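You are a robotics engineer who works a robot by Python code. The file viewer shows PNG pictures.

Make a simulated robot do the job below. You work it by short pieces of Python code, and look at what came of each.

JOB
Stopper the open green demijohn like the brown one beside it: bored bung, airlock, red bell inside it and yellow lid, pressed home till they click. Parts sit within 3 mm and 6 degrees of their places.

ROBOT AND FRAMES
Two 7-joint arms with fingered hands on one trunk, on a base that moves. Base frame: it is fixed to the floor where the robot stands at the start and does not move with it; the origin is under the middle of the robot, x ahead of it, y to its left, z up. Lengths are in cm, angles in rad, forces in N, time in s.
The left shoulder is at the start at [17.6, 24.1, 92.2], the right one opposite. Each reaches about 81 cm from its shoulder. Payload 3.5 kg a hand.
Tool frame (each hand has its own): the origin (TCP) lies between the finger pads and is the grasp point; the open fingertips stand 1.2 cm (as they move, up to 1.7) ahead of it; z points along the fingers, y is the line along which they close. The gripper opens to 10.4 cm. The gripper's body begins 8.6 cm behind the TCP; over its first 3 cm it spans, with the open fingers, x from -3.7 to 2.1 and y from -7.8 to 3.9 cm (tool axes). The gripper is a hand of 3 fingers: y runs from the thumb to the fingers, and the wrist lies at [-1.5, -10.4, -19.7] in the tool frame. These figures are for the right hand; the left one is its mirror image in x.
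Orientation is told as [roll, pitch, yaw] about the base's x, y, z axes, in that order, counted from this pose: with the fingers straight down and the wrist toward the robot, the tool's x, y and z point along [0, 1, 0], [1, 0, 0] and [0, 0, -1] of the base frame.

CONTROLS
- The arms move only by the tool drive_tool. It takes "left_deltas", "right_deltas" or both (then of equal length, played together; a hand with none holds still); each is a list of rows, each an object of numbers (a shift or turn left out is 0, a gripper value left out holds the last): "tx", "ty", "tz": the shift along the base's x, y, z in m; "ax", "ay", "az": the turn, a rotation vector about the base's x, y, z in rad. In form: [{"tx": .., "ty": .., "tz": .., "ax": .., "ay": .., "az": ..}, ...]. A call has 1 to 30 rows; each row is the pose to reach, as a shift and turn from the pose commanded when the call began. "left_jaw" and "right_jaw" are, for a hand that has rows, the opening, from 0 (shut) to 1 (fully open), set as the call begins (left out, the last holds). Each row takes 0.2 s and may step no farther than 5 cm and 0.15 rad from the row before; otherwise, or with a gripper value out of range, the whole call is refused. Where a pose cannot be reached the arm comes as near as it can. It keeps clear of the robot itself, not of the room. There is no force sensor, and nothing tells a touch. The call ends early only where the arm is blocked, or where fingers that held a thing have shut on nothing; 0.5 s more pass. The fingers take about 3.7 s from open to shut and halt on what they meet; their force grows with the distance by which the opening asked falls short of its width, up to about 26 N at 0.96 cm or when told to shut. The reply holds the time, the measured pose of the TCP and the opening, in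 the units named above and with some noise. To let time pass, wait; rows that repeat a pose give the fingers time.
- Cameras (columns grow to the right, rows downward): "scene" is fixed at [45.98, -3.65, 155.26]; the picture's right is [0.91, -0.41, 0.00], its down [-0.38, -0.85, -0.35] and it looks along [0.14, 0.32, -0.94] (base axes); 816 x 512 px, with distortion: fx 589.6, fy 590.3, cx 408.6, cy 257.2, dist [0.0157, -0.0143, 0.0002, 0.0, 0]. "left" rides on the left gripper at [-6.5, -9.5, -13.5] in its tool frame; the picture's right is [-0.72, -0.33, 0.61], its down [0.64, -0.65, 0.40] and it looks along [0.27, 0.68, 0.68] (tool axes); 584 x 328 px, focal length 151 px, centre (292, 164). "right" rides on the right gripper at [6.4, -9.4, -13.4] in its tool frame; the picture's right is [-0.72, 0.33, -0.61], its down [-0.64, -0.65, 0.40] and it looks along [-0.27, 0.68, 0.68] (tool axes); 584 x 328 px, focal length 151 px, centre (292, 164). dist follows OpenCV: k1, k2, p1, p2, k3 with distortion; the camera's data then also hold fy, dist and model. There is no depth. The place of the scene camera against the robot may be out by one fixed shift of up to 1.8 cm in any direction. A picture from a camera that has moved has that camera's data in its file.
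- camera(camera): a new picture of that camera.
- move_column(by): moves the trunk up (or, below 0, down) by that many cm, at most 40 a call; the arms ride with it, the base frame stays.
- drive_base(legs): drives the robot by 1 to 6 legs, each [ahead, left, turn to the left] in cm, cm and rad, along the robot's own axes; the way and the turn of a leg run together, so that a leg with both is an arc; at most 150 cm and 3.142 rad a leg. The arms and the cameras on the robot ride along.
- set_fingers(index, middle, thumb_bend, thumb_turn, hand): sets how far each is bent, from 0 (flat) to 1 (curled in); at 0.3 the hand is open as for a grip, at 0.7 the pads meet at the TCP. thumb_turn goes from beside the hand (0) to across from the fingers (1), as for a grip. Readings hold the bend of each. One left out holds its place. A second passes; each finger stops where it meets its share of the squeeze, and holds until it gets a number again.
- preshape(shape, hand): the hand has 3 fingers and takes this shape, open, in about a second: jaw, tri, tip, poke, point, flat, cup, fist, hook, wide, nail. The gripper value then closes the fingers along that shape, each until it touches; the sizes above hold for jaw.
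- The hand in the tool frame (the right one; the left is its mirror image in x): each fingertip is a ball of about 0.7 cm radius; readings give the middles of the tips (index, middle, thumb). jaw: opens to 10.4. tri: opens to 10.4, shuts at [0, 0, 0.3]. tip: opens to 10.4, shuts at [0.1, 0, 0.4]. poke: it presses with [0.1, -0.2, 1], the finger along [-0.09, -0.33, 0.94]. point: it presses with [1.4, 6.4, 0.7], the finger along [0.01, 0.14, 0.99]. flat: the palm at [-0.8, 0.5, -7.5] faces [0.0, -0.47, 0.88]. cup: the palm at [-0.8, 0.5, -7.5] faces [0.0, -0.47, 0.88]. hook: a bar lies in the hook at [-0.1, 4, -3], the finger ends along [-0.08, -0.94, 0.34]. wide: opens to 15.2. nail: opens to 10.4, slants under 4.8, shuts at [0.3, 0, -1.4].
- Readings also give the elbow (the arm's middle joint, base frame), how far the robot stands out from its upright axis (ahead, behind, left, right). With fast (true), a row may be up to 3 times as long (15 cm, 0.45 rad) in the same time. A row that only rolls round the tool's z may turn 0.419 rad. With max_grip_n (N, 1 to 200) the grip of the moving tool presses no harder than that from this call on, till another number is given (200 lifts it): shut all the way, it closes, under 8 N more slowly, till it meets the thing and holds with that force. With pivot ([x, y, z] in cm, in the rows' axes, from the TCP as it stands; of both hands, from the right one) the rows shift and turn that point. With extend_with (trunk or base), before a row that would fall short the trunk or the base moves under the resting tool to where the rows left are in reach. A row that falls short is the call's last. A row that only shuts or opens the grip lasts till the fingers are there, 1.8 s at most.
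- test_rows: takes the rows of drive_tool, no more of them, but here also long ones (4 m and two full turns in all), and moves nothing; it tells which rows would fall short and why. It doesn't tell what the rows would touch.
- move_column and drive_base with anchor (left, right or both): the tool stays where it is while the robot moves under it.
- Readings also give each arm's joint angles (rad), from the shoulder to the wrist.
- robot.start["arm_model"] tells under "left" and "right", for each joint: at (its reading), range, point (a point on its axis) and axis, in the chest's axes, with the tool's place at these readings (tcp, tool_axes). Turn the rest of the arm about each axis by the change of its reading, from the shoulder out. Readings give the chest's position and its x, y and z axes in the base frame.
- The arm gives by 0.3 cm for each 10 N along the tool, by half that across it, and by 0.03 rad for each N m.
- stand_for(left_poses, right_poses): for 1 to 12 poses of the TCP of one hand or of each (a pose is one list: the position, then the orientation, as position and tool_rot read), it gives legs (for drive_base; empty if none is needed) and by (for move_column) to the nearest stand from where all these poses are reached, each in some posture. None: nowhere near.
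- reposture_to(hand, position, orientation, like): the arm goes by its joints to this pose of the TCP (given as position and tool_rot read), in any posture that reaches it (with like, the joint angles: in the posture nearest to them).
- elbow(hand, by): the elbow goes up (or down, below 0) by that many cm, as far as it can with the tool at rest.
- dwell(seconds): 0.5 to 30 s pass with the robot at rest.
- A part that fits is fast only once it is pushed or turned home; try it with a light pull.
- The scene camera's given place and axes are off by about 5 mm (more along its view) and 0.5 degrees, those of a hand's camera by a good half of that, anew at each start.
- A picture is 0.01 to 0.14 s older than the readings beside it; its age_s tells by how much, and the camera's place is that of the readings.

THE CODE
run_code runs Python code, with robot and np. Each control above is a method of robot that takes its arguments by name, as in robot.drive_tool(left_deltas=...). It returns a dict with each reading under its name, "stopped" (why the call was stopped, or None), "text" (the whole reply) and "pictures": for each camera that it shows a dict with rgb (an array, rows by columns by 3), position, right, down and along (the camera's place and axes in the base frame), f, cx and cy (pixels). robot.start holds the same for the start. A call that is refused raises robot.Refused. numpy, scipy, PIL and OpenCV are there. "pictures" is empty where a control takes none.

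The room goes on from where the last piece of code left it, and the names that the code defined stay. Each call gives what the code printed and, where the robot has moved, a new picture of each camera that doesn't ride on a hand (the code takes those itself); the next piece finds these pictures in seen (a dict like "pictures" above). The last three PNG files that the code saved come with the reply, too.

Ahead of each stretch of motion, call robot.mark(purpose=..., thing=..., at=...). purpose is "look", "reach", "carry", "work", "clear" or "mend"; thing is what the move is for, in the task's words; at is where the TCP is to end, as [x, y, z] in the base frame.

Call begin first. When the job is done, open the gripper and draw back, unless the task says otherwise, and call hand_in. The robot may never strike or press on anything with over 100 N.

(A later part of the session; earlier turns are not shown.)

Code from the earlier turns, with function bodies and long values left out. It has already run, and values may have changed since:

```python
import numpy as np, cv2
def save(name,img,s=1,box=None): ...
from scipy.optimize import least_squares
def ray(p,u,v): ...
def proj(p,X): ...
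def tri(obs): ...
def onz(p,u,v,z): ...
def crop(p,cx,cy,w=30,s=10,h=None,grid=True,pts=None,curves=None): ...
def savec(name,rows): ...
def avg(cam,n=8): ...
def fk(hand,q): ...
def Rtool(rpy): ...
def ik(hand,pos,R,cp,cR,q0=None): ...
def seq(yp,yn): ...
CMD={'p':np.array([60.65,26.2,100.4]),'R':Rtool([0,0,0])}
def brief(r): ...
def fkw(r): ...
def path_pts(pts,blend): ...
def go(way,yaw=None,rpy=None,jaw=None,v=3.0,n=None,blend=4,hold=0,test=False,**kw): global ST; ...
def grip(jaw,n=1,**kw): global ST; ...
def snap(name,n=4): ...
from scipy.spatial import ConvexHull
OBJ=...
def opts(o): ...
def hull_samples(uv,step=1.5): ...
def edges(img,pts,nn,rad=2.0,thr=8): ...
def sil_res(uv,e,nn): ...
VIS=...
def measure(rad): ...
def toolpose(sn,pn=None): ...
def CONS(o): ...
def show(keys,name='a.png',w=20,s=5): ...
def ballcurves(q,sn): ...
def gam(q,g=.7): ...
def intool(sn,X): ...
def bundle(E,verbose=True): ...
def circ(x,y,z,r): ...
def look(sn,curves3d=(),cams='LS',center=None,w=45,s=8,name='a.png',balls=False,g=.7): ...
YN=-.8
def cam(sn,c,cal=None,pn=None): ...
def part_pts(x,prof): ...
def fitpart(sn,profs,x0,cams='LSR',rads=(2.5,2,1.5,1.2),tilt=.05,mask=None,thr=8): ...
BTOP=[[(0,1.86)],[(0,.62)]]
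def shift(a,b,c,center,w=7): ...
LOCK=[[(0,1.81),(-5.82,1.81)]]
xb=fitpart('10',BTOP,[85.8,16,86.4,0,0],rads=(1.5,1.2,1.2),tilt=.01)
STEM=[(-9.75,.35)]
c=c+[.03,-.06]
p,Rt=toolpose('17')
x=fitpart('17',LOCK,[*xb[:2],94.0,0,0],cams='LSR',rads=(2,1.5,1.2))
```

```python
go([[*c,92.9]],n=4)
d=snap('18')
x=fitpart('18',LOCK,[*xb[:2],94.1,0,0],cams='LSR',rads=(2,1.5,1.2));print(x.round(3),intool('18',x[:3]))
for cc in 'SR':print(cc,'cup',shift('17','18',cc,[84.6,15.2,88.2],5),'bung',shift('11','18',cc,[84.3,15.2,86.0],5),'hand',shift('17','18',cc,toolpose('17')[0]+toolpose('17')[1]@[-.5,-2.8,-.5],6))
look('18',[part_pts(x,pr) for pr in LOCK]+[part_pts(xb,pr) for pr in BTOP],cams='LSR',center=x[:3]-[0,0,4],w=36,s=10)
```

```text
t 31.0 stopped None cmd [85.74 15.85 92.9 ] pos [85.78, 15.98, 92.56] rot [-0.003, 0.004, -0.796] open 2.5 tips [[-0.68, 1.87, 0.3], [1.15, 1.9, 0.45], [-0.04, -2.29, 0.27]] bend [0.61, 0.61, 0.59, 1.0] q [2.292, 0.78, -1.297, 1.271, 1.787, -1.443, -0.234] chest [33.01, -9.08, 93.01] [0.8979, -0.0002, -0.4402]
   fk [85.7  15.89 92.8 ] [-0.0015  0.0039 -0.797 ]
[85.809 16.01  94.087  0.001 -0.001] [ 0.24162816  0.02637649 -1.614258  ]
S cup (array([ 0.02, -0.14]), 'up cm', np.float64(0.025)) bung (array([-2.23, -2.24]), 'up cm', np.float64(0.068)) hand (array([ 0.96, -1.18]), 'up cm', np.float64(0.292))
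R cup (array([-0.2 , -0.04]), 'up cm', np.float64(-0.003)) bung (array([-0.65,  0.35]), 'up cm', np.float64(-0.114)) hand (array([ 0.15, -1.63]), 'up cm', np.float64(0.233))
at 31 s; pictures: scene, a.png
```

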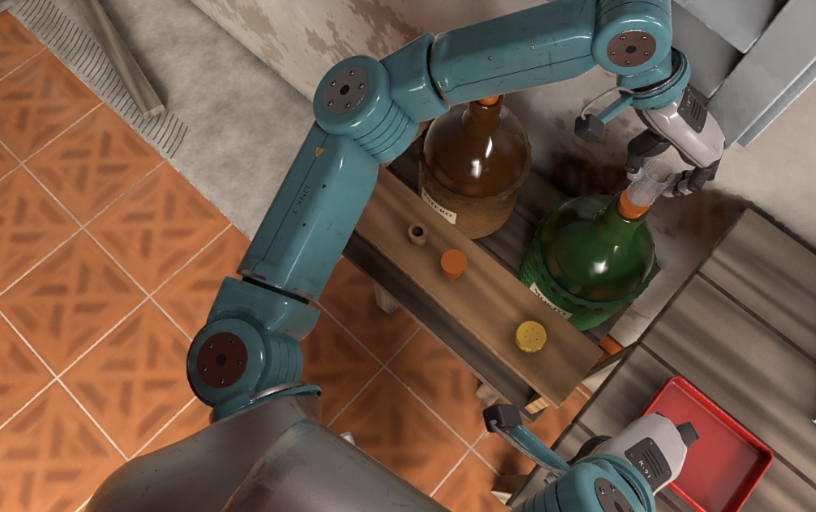

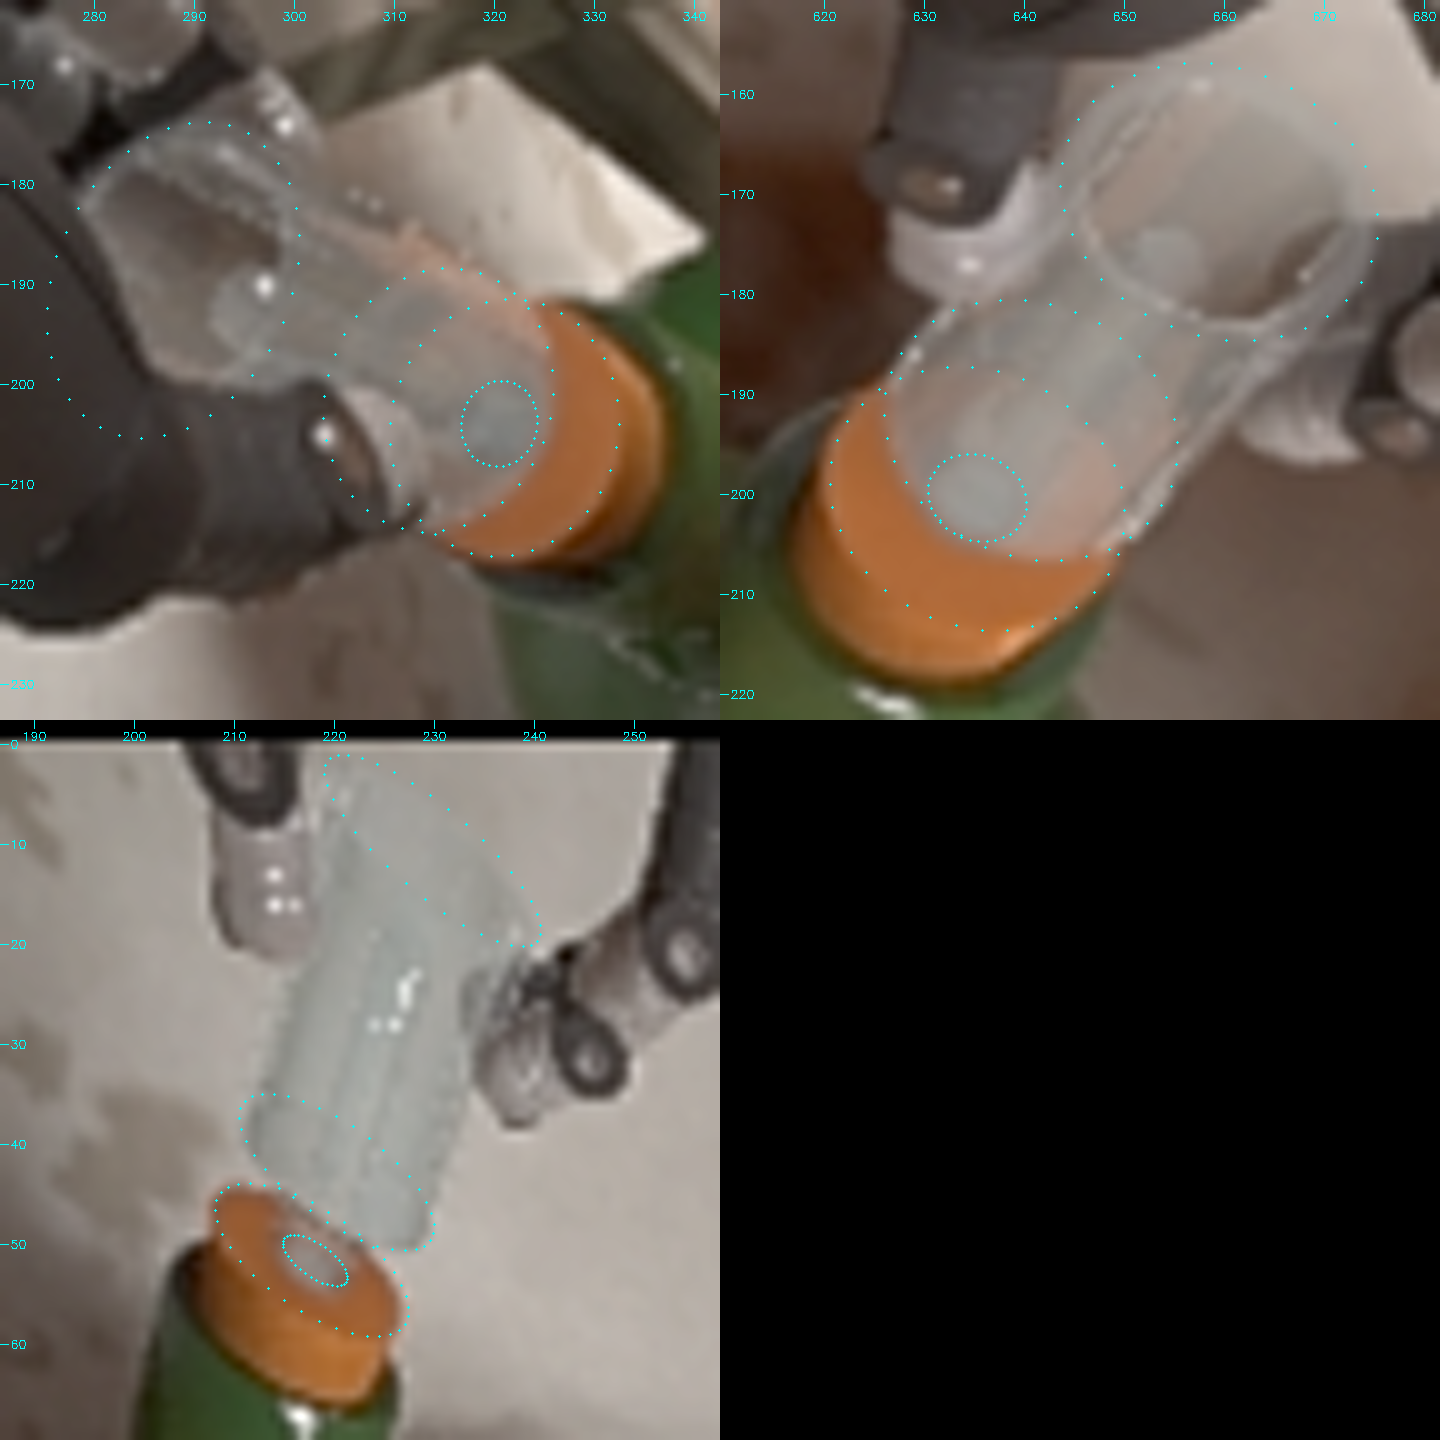

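```python
robot.mark(purpose='clear',thing='airlock',at=[85.7,15.85,97])
grip(.48)
d=snap('19')
print('hand jump on release',shift('18','19','S',toolpose('18')[0]+toolpose('18')[1]@[0,-1,-13],9))
xl=fitpart('19',LOCK,[*xb[:2],94.1,0,0],cams='LSR',rads=(2,1.5,1.2));print(xl.round(3),intool('19',xl[:3]))
tgt=np.r_[OBJ['bell'][:2],78]-Rtool([0,0,YN])@[.2,0.05,0]+[.05,.05,0]
way=[[85.74,15.85,99],[tgt[0]+1,tgt[1]-1,84.5],tgt]
go(way,blend=3,test=True)
```

```text
t 32.5 stopped None cmd [85.74 15.85 92.9 ] pos [85.6, 15.82, 92.86] rot [-0.002, 0.002, -0.798] open 4.95 tips [[-0.54, 3.09, 0.36], [1.06, 3.23, 0.36], [-0.04, -3.34, 0.33]] bend [0.51, 0.51, 0.52, 1.0] q [2.295, 0.777, -1.295, 1.265, 1.789, -1.445, -0.236] chest [32.96, -9.09, 93.04] [0.8983, -0.0001, -0.4394]
   fk [85.73 15.85 93.02] [-0.0023  0.0009 -0.7978]
hand jump on release (array([ 1.06, -0.72]), 'up cm', np.float64(0.157))
[85.816 15.985 94.1    0.     0.   ] [ 0.25019351 -0.11132075 -1.34910917]
every row is in reach
left fingertips at the last pose, as now bent (base frame): [[55.8, 39.7, 77.6], [57.1, 40.8, 77.6], [51.7, 44.7, 77.7]]
at 32 s; pictures: scene
```

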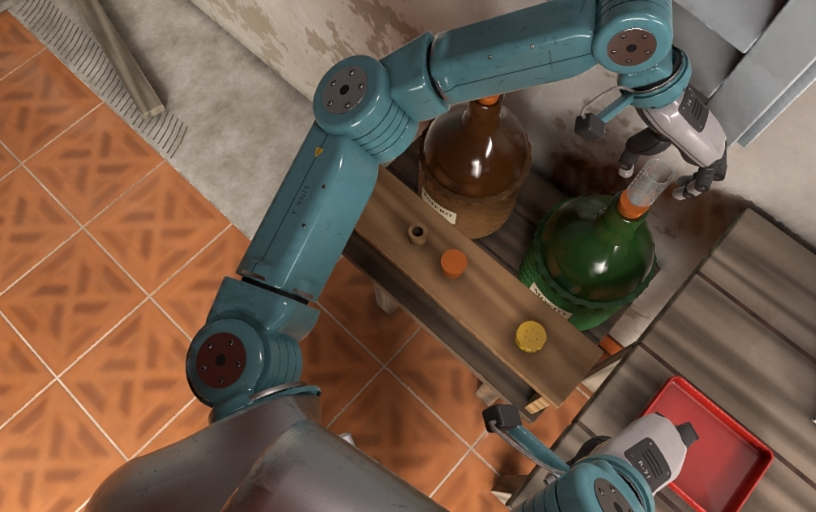

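```python
robot.mark(purpose='reach',thing='red bell',at=[float(tgt[0]),float(tgt[1]),74.2])
way=[[85.74,15.85,100.3],[tgt[0]+1,tgt[1]-1,84.5],tgt]
go(way,blend=3.5)
d=snap('20')
VIS[('20','L')]=['lid','solid','bell']
for rad in [2.5,1.5]:
    E=measure(rad);bundle(E,rad==1.5)
print(intool('20',OBJ['bell'][:3]))
look('20',[opts(OBJ['bell'])],cams='LS',center=OBJ['bell'][:3]+[0,0,1],w=36,s=10,balls=True)
xl=fitpart('20',LOCK,[85.8,16,94.05,0,0],cams='SR',rads=(2,1.5,1.2),thr=4);print(xl.round(3))
look('20',[part_pts(xl,pr) for pr in LOCK],cams='SR',center=xl[:3]-[0,0,4],w=36,s=10,name='b.png',g=1)
```

```text
t 36.7 stopped None cmd [54.06 42.32 78.  ] pos [54.12, 42.44, 78.08] rot [-0.002, 0.002, -0.798] open 4.97 tips [[-0.54, 3.09, 0.36], [1.06, 3.23, 0.36], [-0.04, -3.34, 0.33]] bend [0.51, 0.51, 0.52, 1.0] q [2.271, 2.091, -1.497, 1.89, 2.079, -1.511, -0.937] chest [32.96, -9.1, 93.03] [0.8982, -0.0001, -0.4396]
   fk [54.04 42.43 78.15] [-0.0024  0.0004 -0.7977]
S [-1.0086 -0.535   1.1874 -0.0029  0.0055  0.0018] [0.2195 0.2492 0.169  0.003  0.0028 0.0021]
L [-0.1201  0.0493 -0.4491 -0.0005 -0.0013  0.0019] [0.0667 0.0678 0.1008 0.0019 0.0023 0.0018]
R [-0.0109  0.1573 -0.6616 -0.0034 -0.0048 -0.0009] [0.126  0.1374 0.1515 0.0029 0.0027 0.0024]
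pp [-0.3545 -0.4483] [0.2432 0.2483]
('0', 'L') [ 0.0207 -0.0246  0.0634 -0.0001 -0.0002  0.0002] tool-cmd [-0.09 -0.04 -0.14]
('1', 'L') [ 0.0461 -0.0442 -0.0262  0.0002  0.0005 -0.0005] tool-cmd [-0.04 -0.07 -0.27]
('2', 'L') [-0.0166 -0.0218  0.056  -0.     -0.0006 -0.0005] tool-cmd [-0.07 -0.11 -0.18]
('3', 'L') [-0.0063  0.056   0.0007 -0.0003 -0.      0.0005] tool-cmd [-0.01 -0.06 -0.06]
('5', 'L') [-0.0019  0.0568 -0.0236 -0.0003  0.0002  0.0003] tool-cmd [-0.08  0.14 -0.12]
('11', 'L') [-0.0266 -0.0223 -0.0516  0.0005 -0.0001 -0.0003] tool-cmd [-0.06 -0.06 -0.28]
('15', 'L') [-0.0082  0.0113 -0.0109 -0.0001  0.      0.0001] tool-cmd [ 0.04  0.02 -0.08]
('10', 'L') [-0.0293 -0.0231  0.0038  0.0001 -0.0001 -0.0001] tool-cmd [-0.06  0.01 -0.11]
('20', 'L') [ 0.0397 -0.0104  0.018  -0.0001  0.0004  0.0002] tool-cmd [-0.01  0.07 -0.09]
bell [54.19 42.38 74.33  1.11 70.83  1.11] [0.09 0.08 0.11 0.01 0.11 0.02]
bung [58.46 36.22 74.47  1.88 70.83  1.4 ] [0.08 0.07 0.1  0.01 0.11 0.02]
solid [63.78 21.63 74.47  1.88 70.83  1.4 ] [0.08 0.06 0.1  0.01 0.11 0.02]
lid [69.52  7.76 72.03  2.12 70.83  2.1 ] [0.09 0.07 0.11 0.01 0.11 0.01]
bore [58.46 36.22 74.47  0.62 74.47  0.62] [0.08 0.07 0.1  0.02 0.11 0.02]
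neck [85.76 15.98 84.75  1.71 84.75  1.71] [0.12 0.08 0.13 0.02 0.13 0.03]
blid [76.56 39.13 94.44  2.1  93.23  2.11] [0.09 0.08 0.11 0.02 0.11 0.02]
lock [61.15 28.38 80.59  1.81 74.78  1.81] [0.08 0.06 0.1  0.02 0.13 0.02]
[0.10098456 0.11144905 3.58236267]
[85.8  16.   94.05  0.    0.  ]
at 37 s; pictures: scene, a.png, b.png
```

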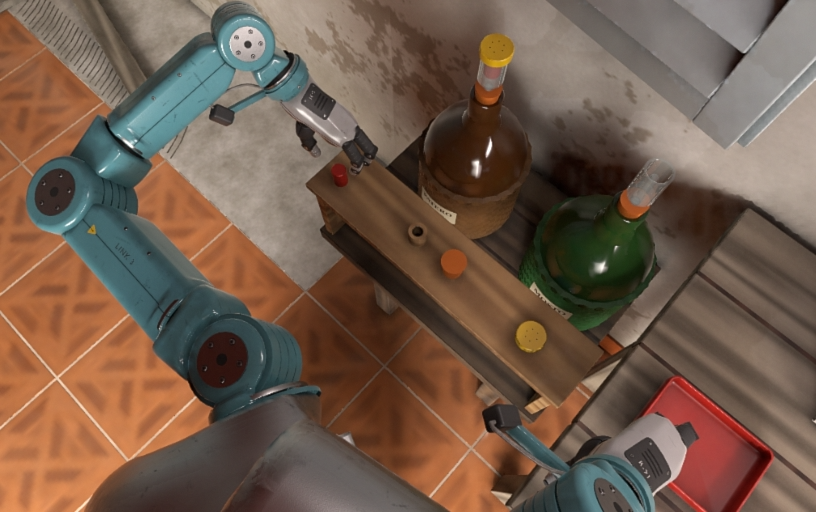

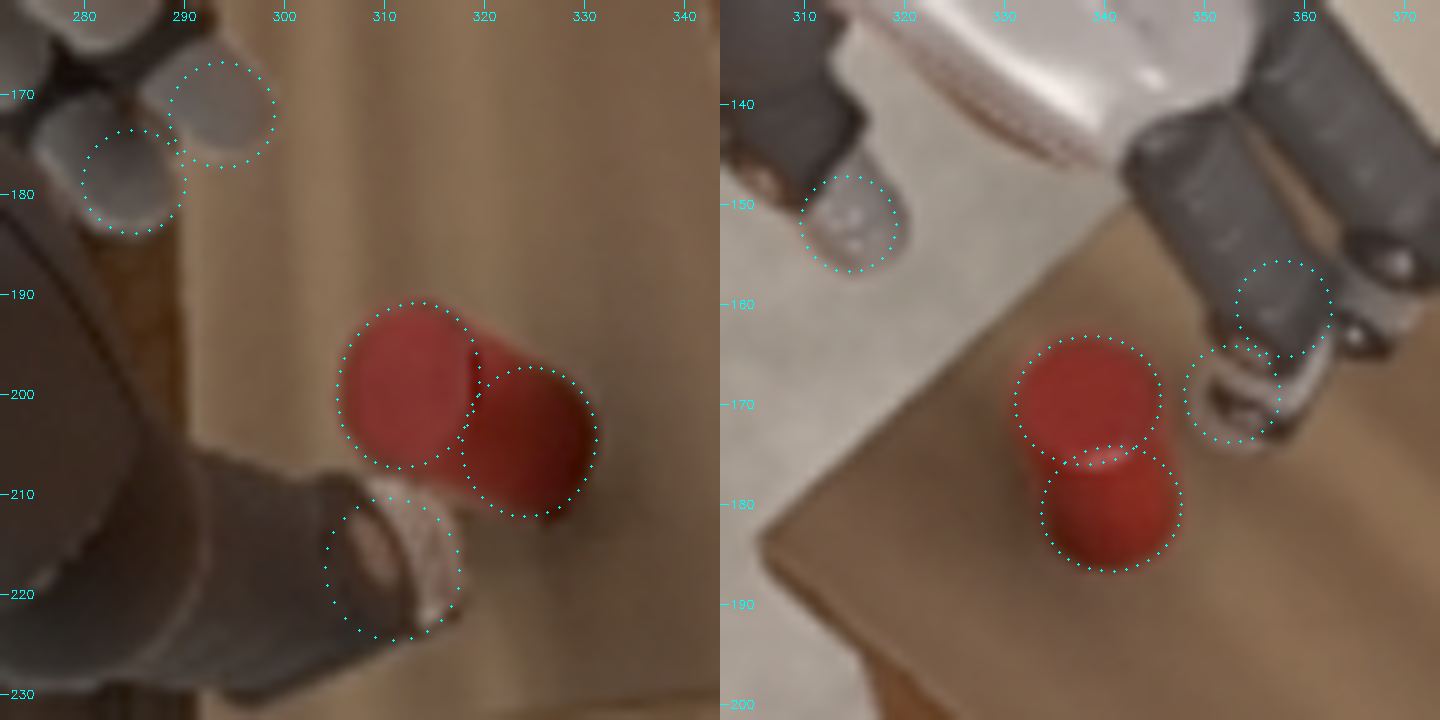

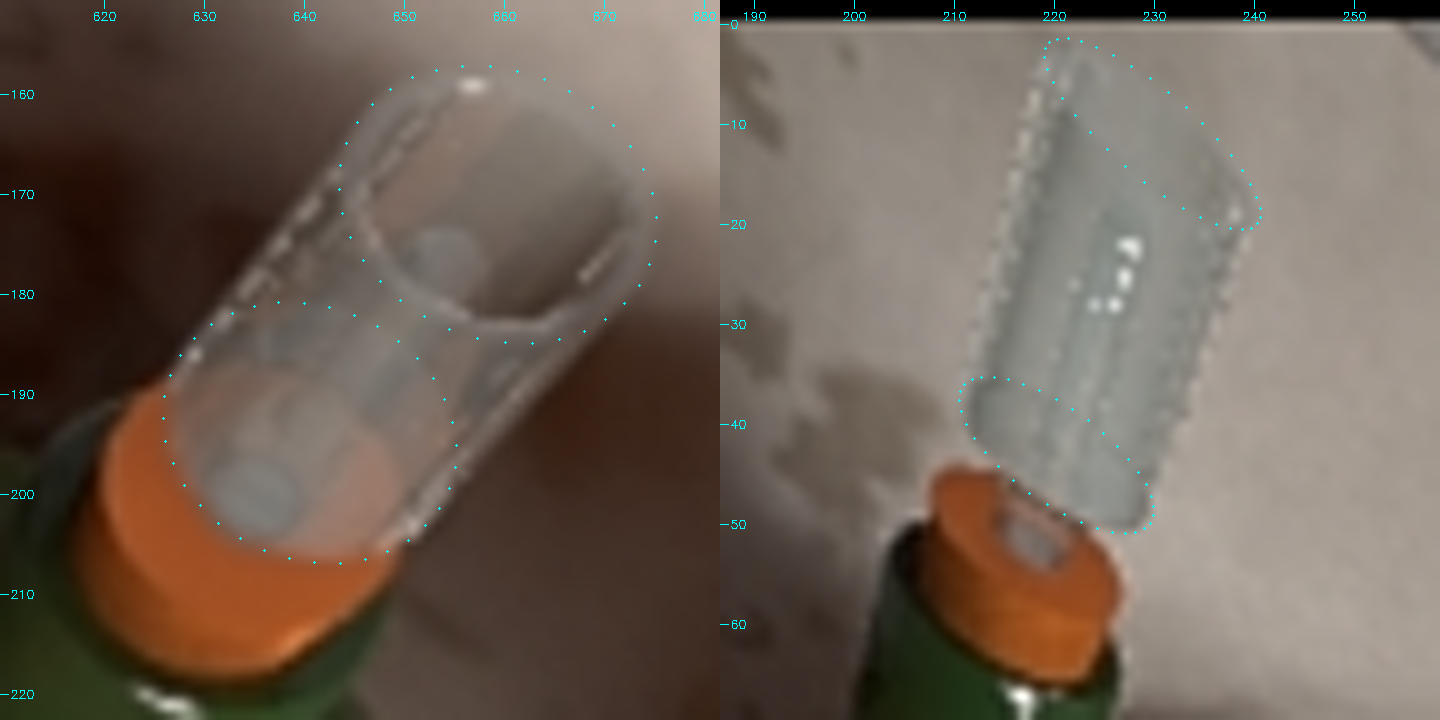

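```python
def hres(uv,e):
    eq=ConvexHull(uv).equations;return (e@eq[:,:2].T+eq[:,2]).max(1)
def fitpart(sn,profs,x0,cams='LSR',rads=(2.5,2,1.5,1.2),tilt=.05,mask=None,thr=6):
    x=np.array(x0,float)
    for rad in rads:
        E=[]
        for c in cams:
            q=cam(sn,c)
            for i,pr in enumerate(profs):
                pts,nn=hull_samples(proj(q,part_pts(x,pr)),1.)
                k=pts[:,1]>3
                if mask is not None: k&=mask(c,i,pts,nn)
                pts=pts[k];nn=nn[k]
                if len(pts)==0: continue
                e,n2,g=edges(q['rgb'],pts,nn,rad,thr)
                if len(e):E.append((q,pr,e,n2))
        def f(x):
            r=np.concatenate([hres(proj(q,part_pts(x,pr)),e)/.4 for q,pr,e,nn in E])
            return np.r_[.5*np.sign(r)*np.sqrt(np.log1p(r*r)),x[3:]/tilt]
        s=least_squares(f,x,x_scale='jac',jac='3-point');x=s.x
    return x
for sn,cs in [('19','LSR'),('20','SR')]:
    xl=fitpart(sn,LOCK,[85.8,16,94.05,0,0],cams=cs,rads=(2,1.5,1.2),thr=4);print(xl.round(3))
go([[tgt[0]-.02,tgt[1]-.12,74.25]],n=4,jaw=.34)
d=snap('21')
BELL=[[(0,1.11),(-3.5,1.11)]]
x=fitpart('21',BELL,[*OBJ['bell'][:3],0,0],cams='LS',tilt=.005);print(x.round(3),intool('21',x[:3]))
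look('21',[opts(OBJ['bell'])],cams='LS',center=OBJ['bell'][:3],w=30,s=12,balls=True)
```

```text
[85.718 15.972 94.014  0.012 -0.032]
[85.81  16.009 93.936  0.009 -0.022]
t 38.0 stopped None cmd [54.04 42.2  74.25] pos [54.1, 42.33, 74.23] rot [-0.002, 0.002, -0.798] open 3.58 tips [[-0.56, 2.41, 0.32], [1.13, 2.48, 0.39], [-0.05, -2.44, 0.35]] bend [0.57, 0.57, 0.56, 1.0] q [2.253, 2.124, -1.611, 1.915, 2.053, -1.405, -1.005] chest [32.97, -9.09, 93.02] [0.8982, -0.0001, -0.4397]
   fk [54.   42.25 74.35] [-0.002   0.0013 -0.7987]
[54.172 42.426 74.225  0.002 -0.   ] [ 0.20152545  0.07662596 -0.2169707 ]
at 38 s; pictures: scene, a.png
```

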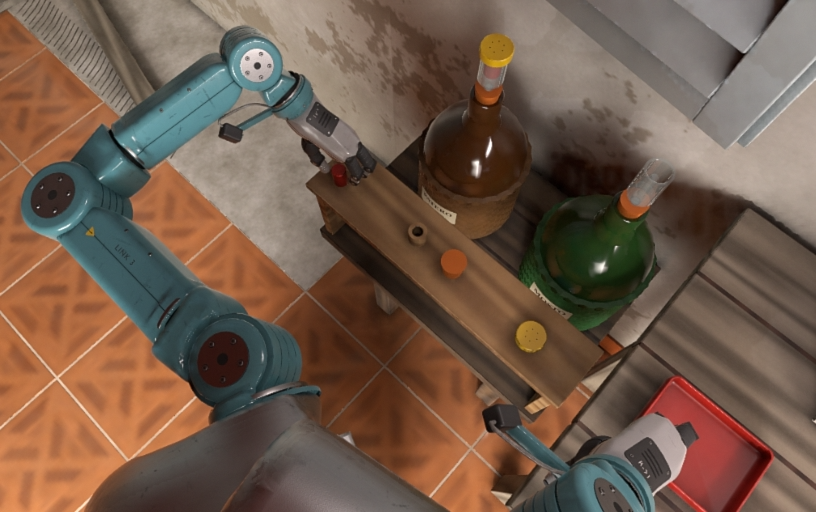

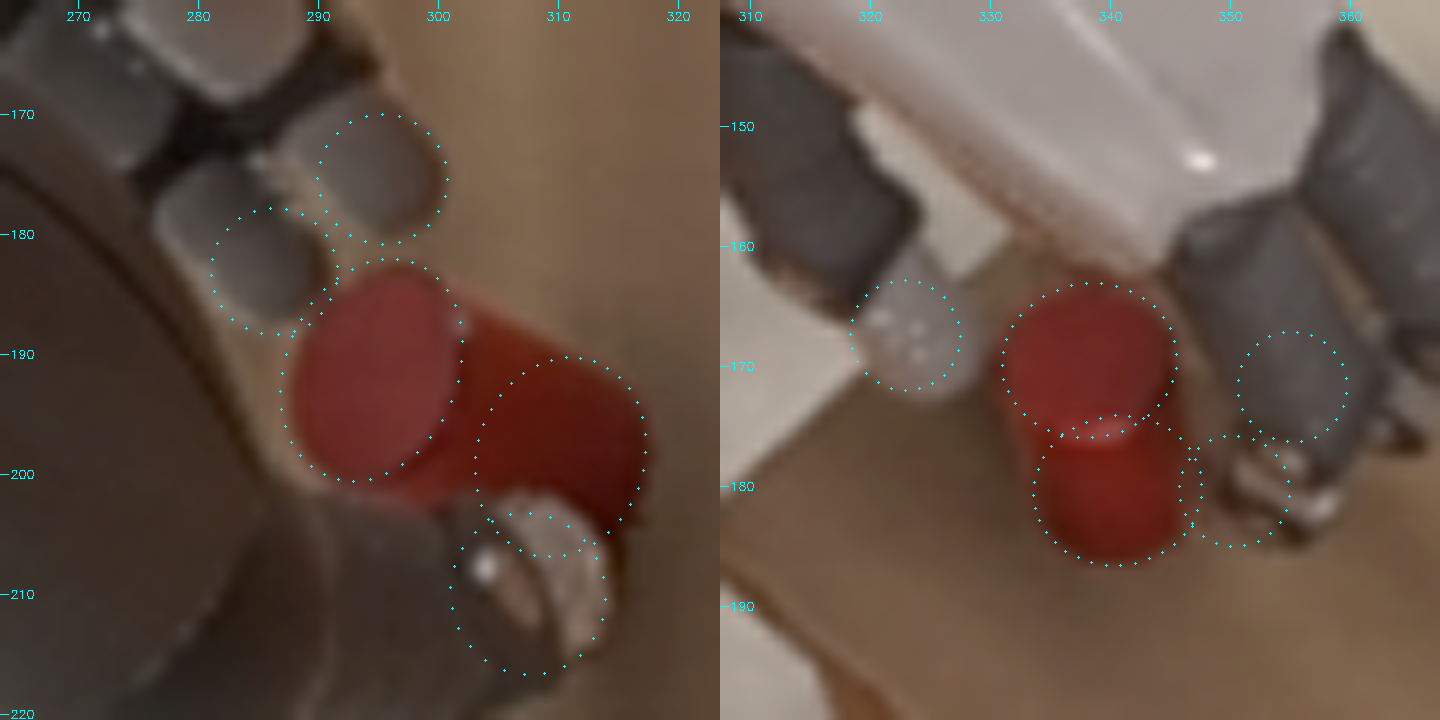

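```python
go([CMD['p']+CMD['R']@[0,-.13,0]],n=1,hold=6,jaw=0,max_grip_n=8)
d=snap('22')
x=fitpart('22',BELL,[*OBJ['bell'][:3],0,0],cams='LS',tilt=.05);print(x.round(3),intool('22',x[:3]))
look('22',[opts(OBJ['bell'])],cams='LS',center=OBJ['bell'][:3],w=30,s=12)
```

```text
t 39.9 stopped None cmd [53.95 42.29 74.25] pos [54.0, 42.29, 74.41] rot [-0.002, 0.002, -0.798] open 1.73 tips [[-0.63, 1.47, 0.35], [1.09, 1.5, 0.4], [-0.03, -1.55, 0.22]] bend [0.64, 0.64, 0.63, 1.0] q [2.253, 2.126, -1.609, 1.915, 2.054, -1.407, -1.007] chest [32.97, -9.09, 93.02] [0.8982, -0.0001, -0.4397]
   fk [53.94 42.28 74.4 ] [-0.001   0.0007 -0.7994]
[54.179 42.414 74.308  0.014  0.017] [ 0.29955426  0.08756581 -0.34990082]
at 40 s; pictures: scene, a.png
```

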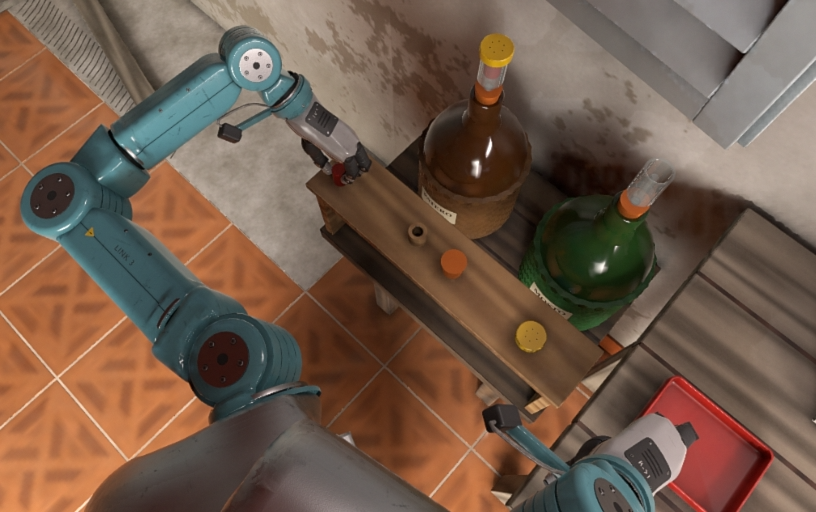

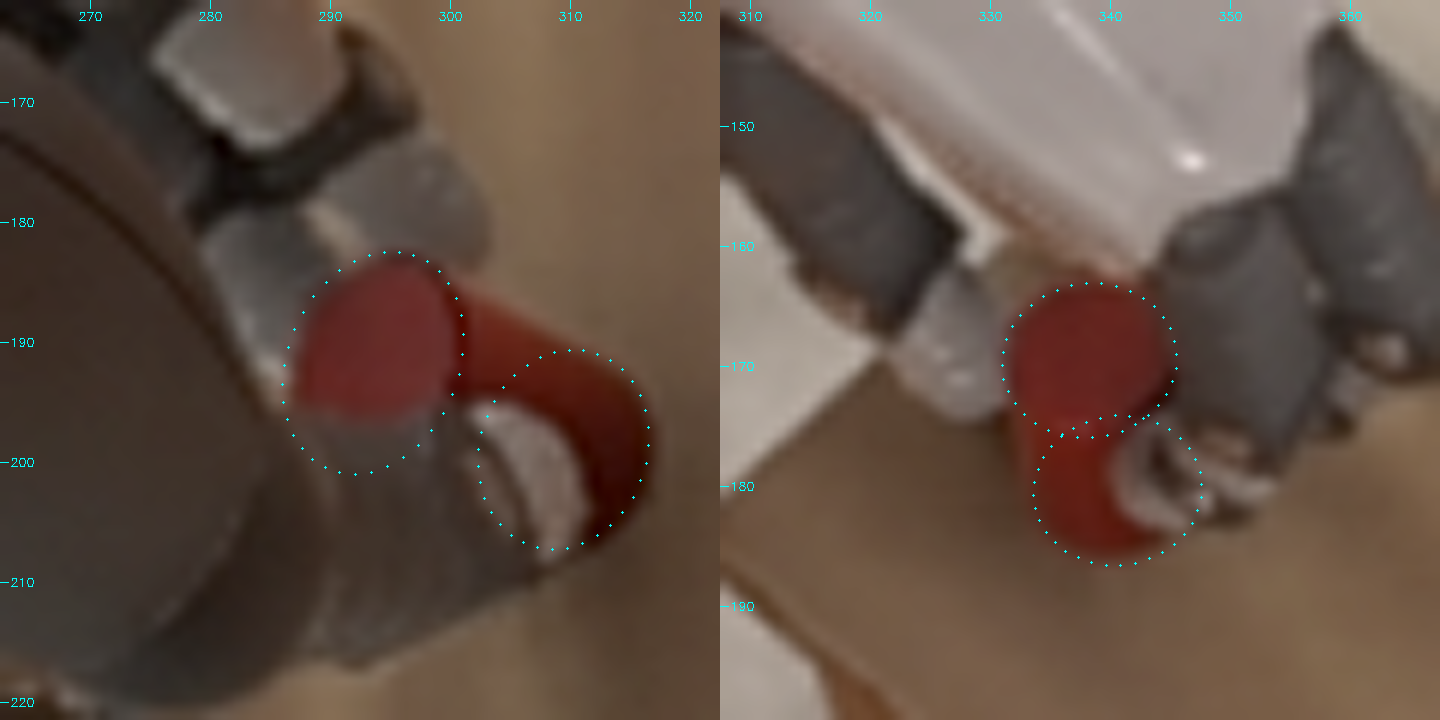

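```python
robot.mark(purpose='carry',thing='red bell',at=[85.55,15.86,95.5])
go([[53.95,42.29,84],[81,19.7,101.5],[85.55,15.86,101],[85.55,15.86,98.5]],blend=5)
d=snap('23',8)
VIS[('23','L')]=['lid']
for rad in [2.5,1.5]:
    E=measure(rad);bundle(E,False)
p,Rt=toolpose('23');print(p)
x=fitpart('23',BELL,[*(p+Rt@[.25,.1,-.3]),0,0],cams='LS');print(x.round(3),intool('23',x[:3]),'bottom',part_pts(x,[(-3.5,1)]).mean(0))
xl=np.array([85.79,15.99,94.05,0,0])
look('23',[part_pts(x,pr) for pr in BELL]+[part_pts(xl,pr) for pr in LOCK],cams='LSR',center=xl[:3],w=32,s=11)
```

```text
t 44.1 stopped None cmd [85.55 15.86 98.5 ] pos [85.71, 15.91, 98.35] rot [-0.002, 0.002, -0.798] open 1.56 tips [[-0.63, 1.47, 0.35], [1.09, 1.5, 0.4], [-0.03, -1.55, 0.22]] bend [0.65, 0.64, 0.64, 1.0] q [2.391, 0.681, -1.244, 1.091, 1.782, -1.576, -0.271] chest [32.99, -9.1, 92.99] [0.8979, -0.0001, -0.4402]
   fk [85.56 15.91 98.67] [ 0.0002  0.0008 -0.7978]
[85.55287546 15.88608654 98.24908069]
[85.784 15.982 98.42  -0.006  0.034] [ 0.23150695  0.09226692 -0.17214862] bottom [85.66535109 15.95897341 94.92247278]
at 44 s; pictures: scene, a.png
```

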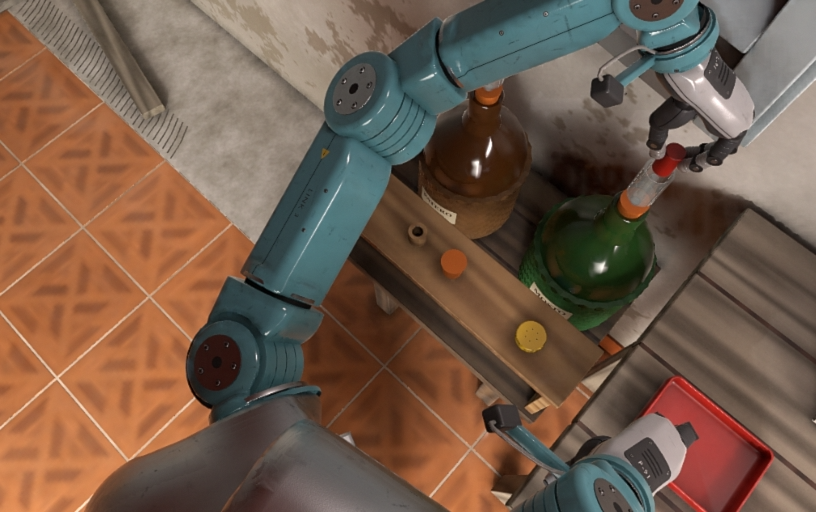

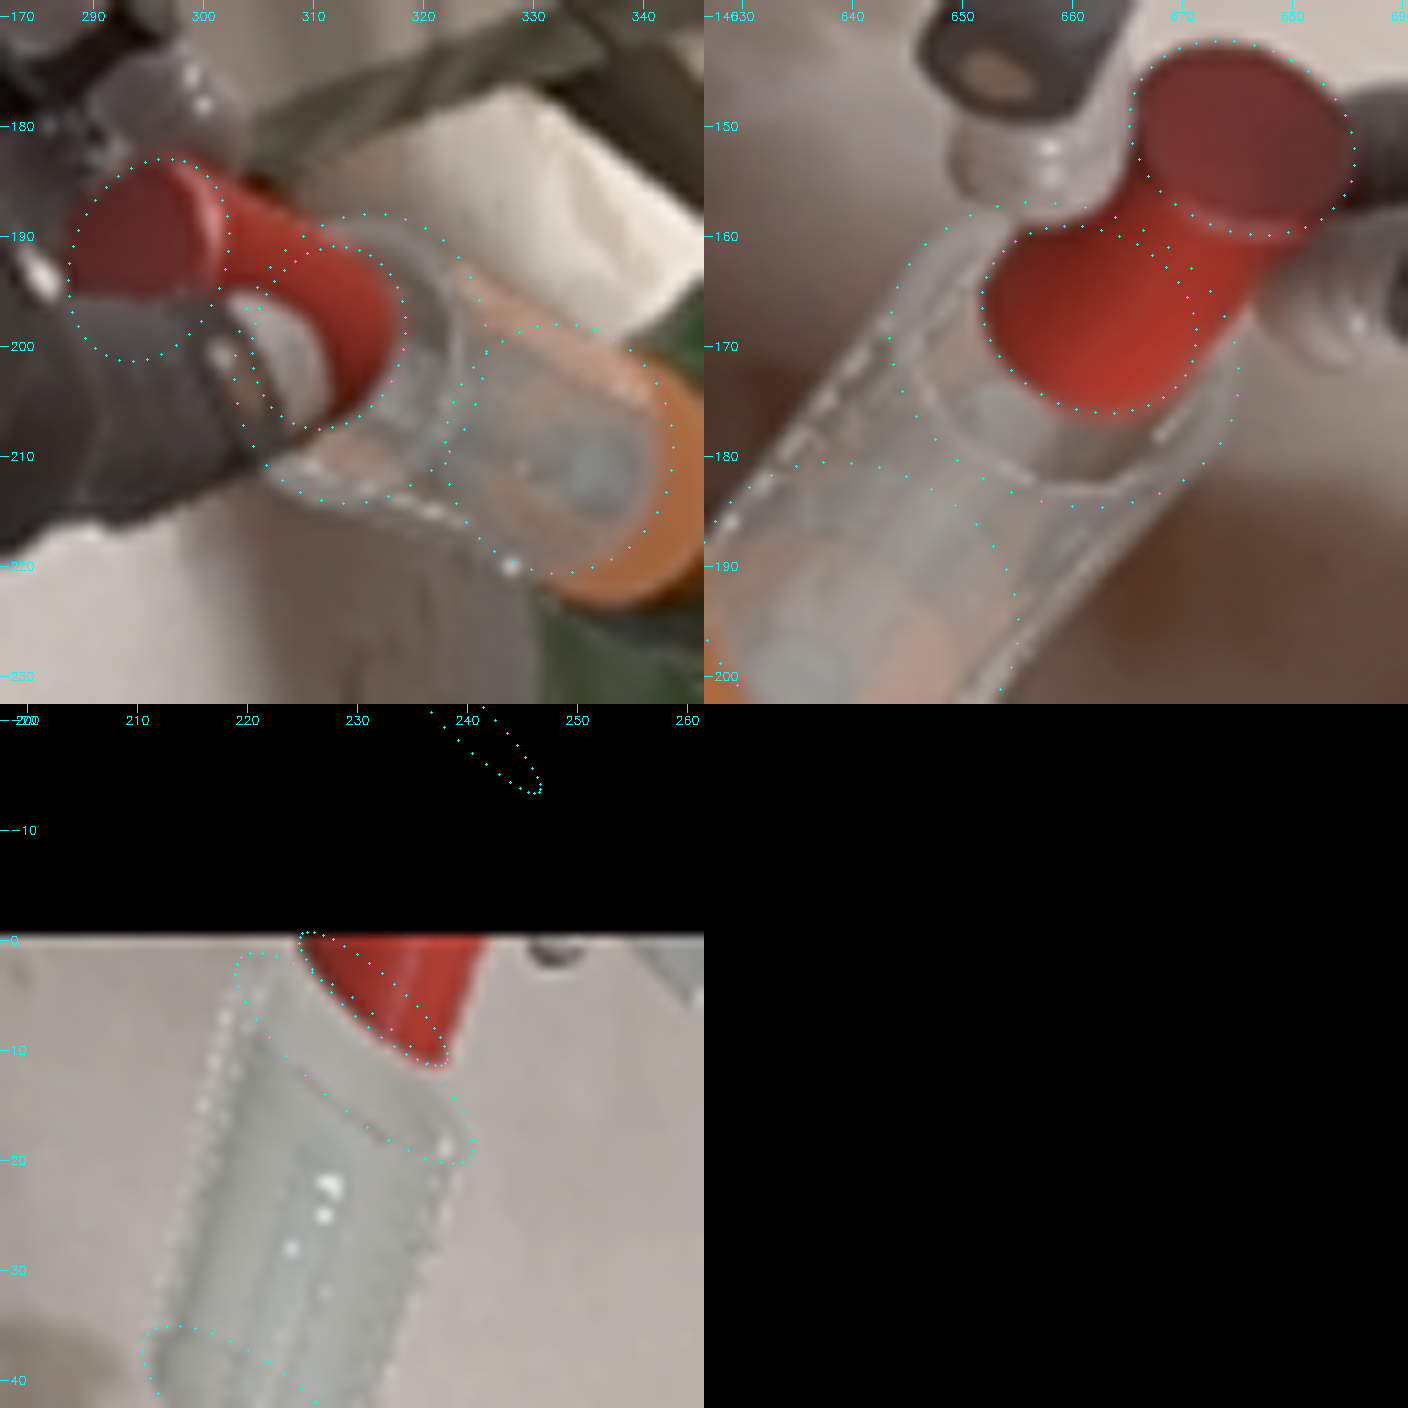

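```python
go([[85.6,15.87,95.48]],n=5)
d=snap('24',6)
p,Rt=toolpose('24');print(p)
x=fitpart('24',BELL,[85.8,15.98,95.5,0,0],cams='LSR');print(x.round(3),intool('24',x[:3]),'bottom',part_pts(x,[(-3.5,1)]).mean(0))
look('24',[part_pts(x,pr) for pr in BELL]+[part_pts(xl,pr) for pr in LOCK],cams='LSR',center=xl[:3]-[0,0,1],w=32,s=11)
```

```text
t 45.4 stopped None cmd [85.6  15.87 95.48] pos [85.74, 15.83, 95.38] rot [-0.002, 0.002, -0.796] open 1.55 tips [[-0.63, 1.47, 0.35], [1.17, 1.44, 0.4], [-0.03, -1.55, 0.22]] bend [0.64, 0.65, 0.64, 1.0] q [2.321, 0.735, -1.237, 1.197, 1.768, -1.52, -0.243] chest [32.99, -9.09, 92.99] [0.8979, -0.0001, -0.4402]
   fk [85.59 15.91 95.67] [-0.0006 -0.0001 -0.7972]
[85.55947017 15.79696828 95.37768441]
[85.868 16.044 95.431  0.026  0.014] [ 0.39375055  0.03854937 -0.05395513] bottom [85.82001503 16.13473755 91.93241196]
at 45 s; pictures: scene, a.png
```

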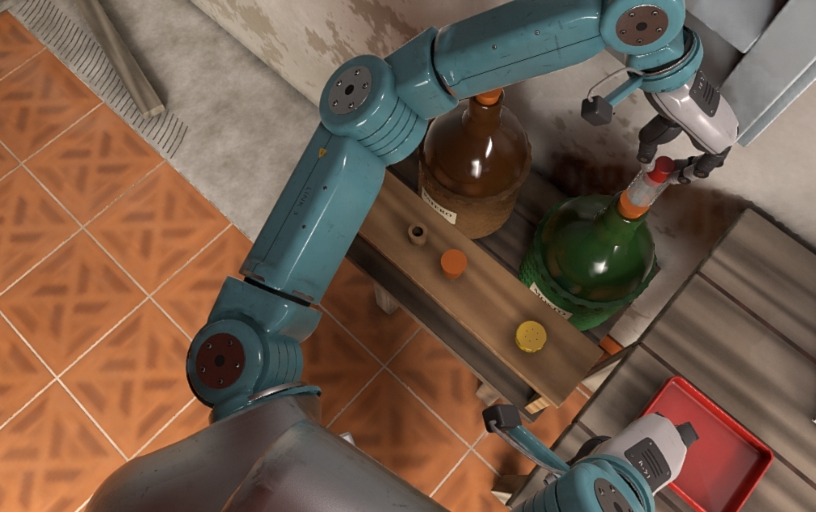

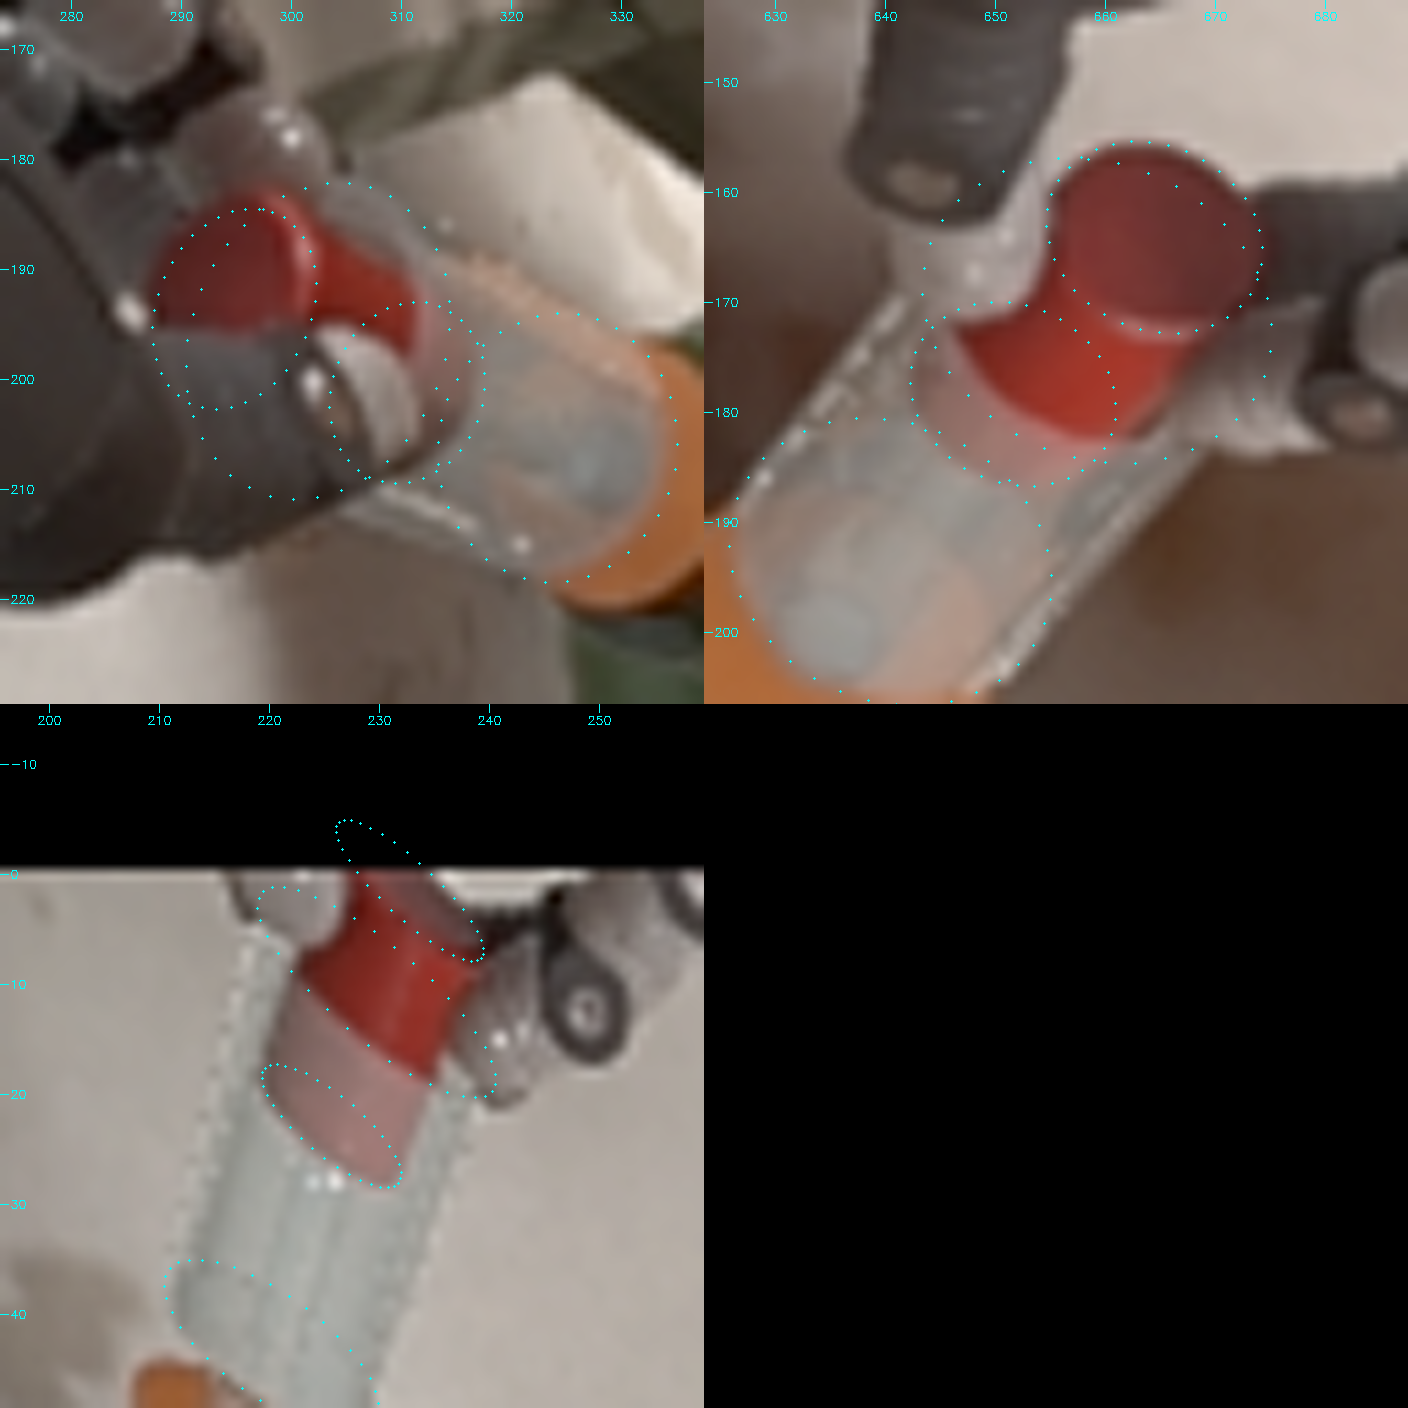

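```python
robot.mark(purpose='clear',thing='red bell',at=[85.6,15.87,98])
grip(.32)
d=snap('25',6)
x=fitpart('25',BELL,[85.8,15.98,93.15,0,0],cams='LSR');print(x.round(3),intool('25',x[:3]),'bottom',part_pts(x,[(-3.5,1)]).mean(0))
look('25',[part_pts(x,pr) for pr in BELL]+[part_pts(xl,pr) for pr in LOCK],cams='LSR',center=xl[:3]-[0,0,2],w=32,s=11)
```

```text
t 46.7 stopped None cmd [85.6  15.87 95.48] pos [85.72, 15.84, 95.37] rot [-0.002, 0.002, -0.798] open 3.16 tips [[-0.62, 2.46, 0.39], [1.06, 2.4, 0.4], [-0.04, -2.53, 0.32]] bend [0.57, 0.57, 0.58, 1.0] q [2.323, 0.735, -1.237, 1.196, 1.77, -1.522, -0.243] chest [32.99, -9.09, 92.99] [0.8979, -0.0001, -0.4402]
   fk [85.53 15.91 95.76] [-0.0017 -0.0002 -0.7977]
[85.561 15.898 92.949 -0.006 -0.006] [ 0.08645215 -0.04743921  2.43085667] bottom [85.5812564  15.87834507 89.44883331]
at 47 s; pictures: scene, a.png
```

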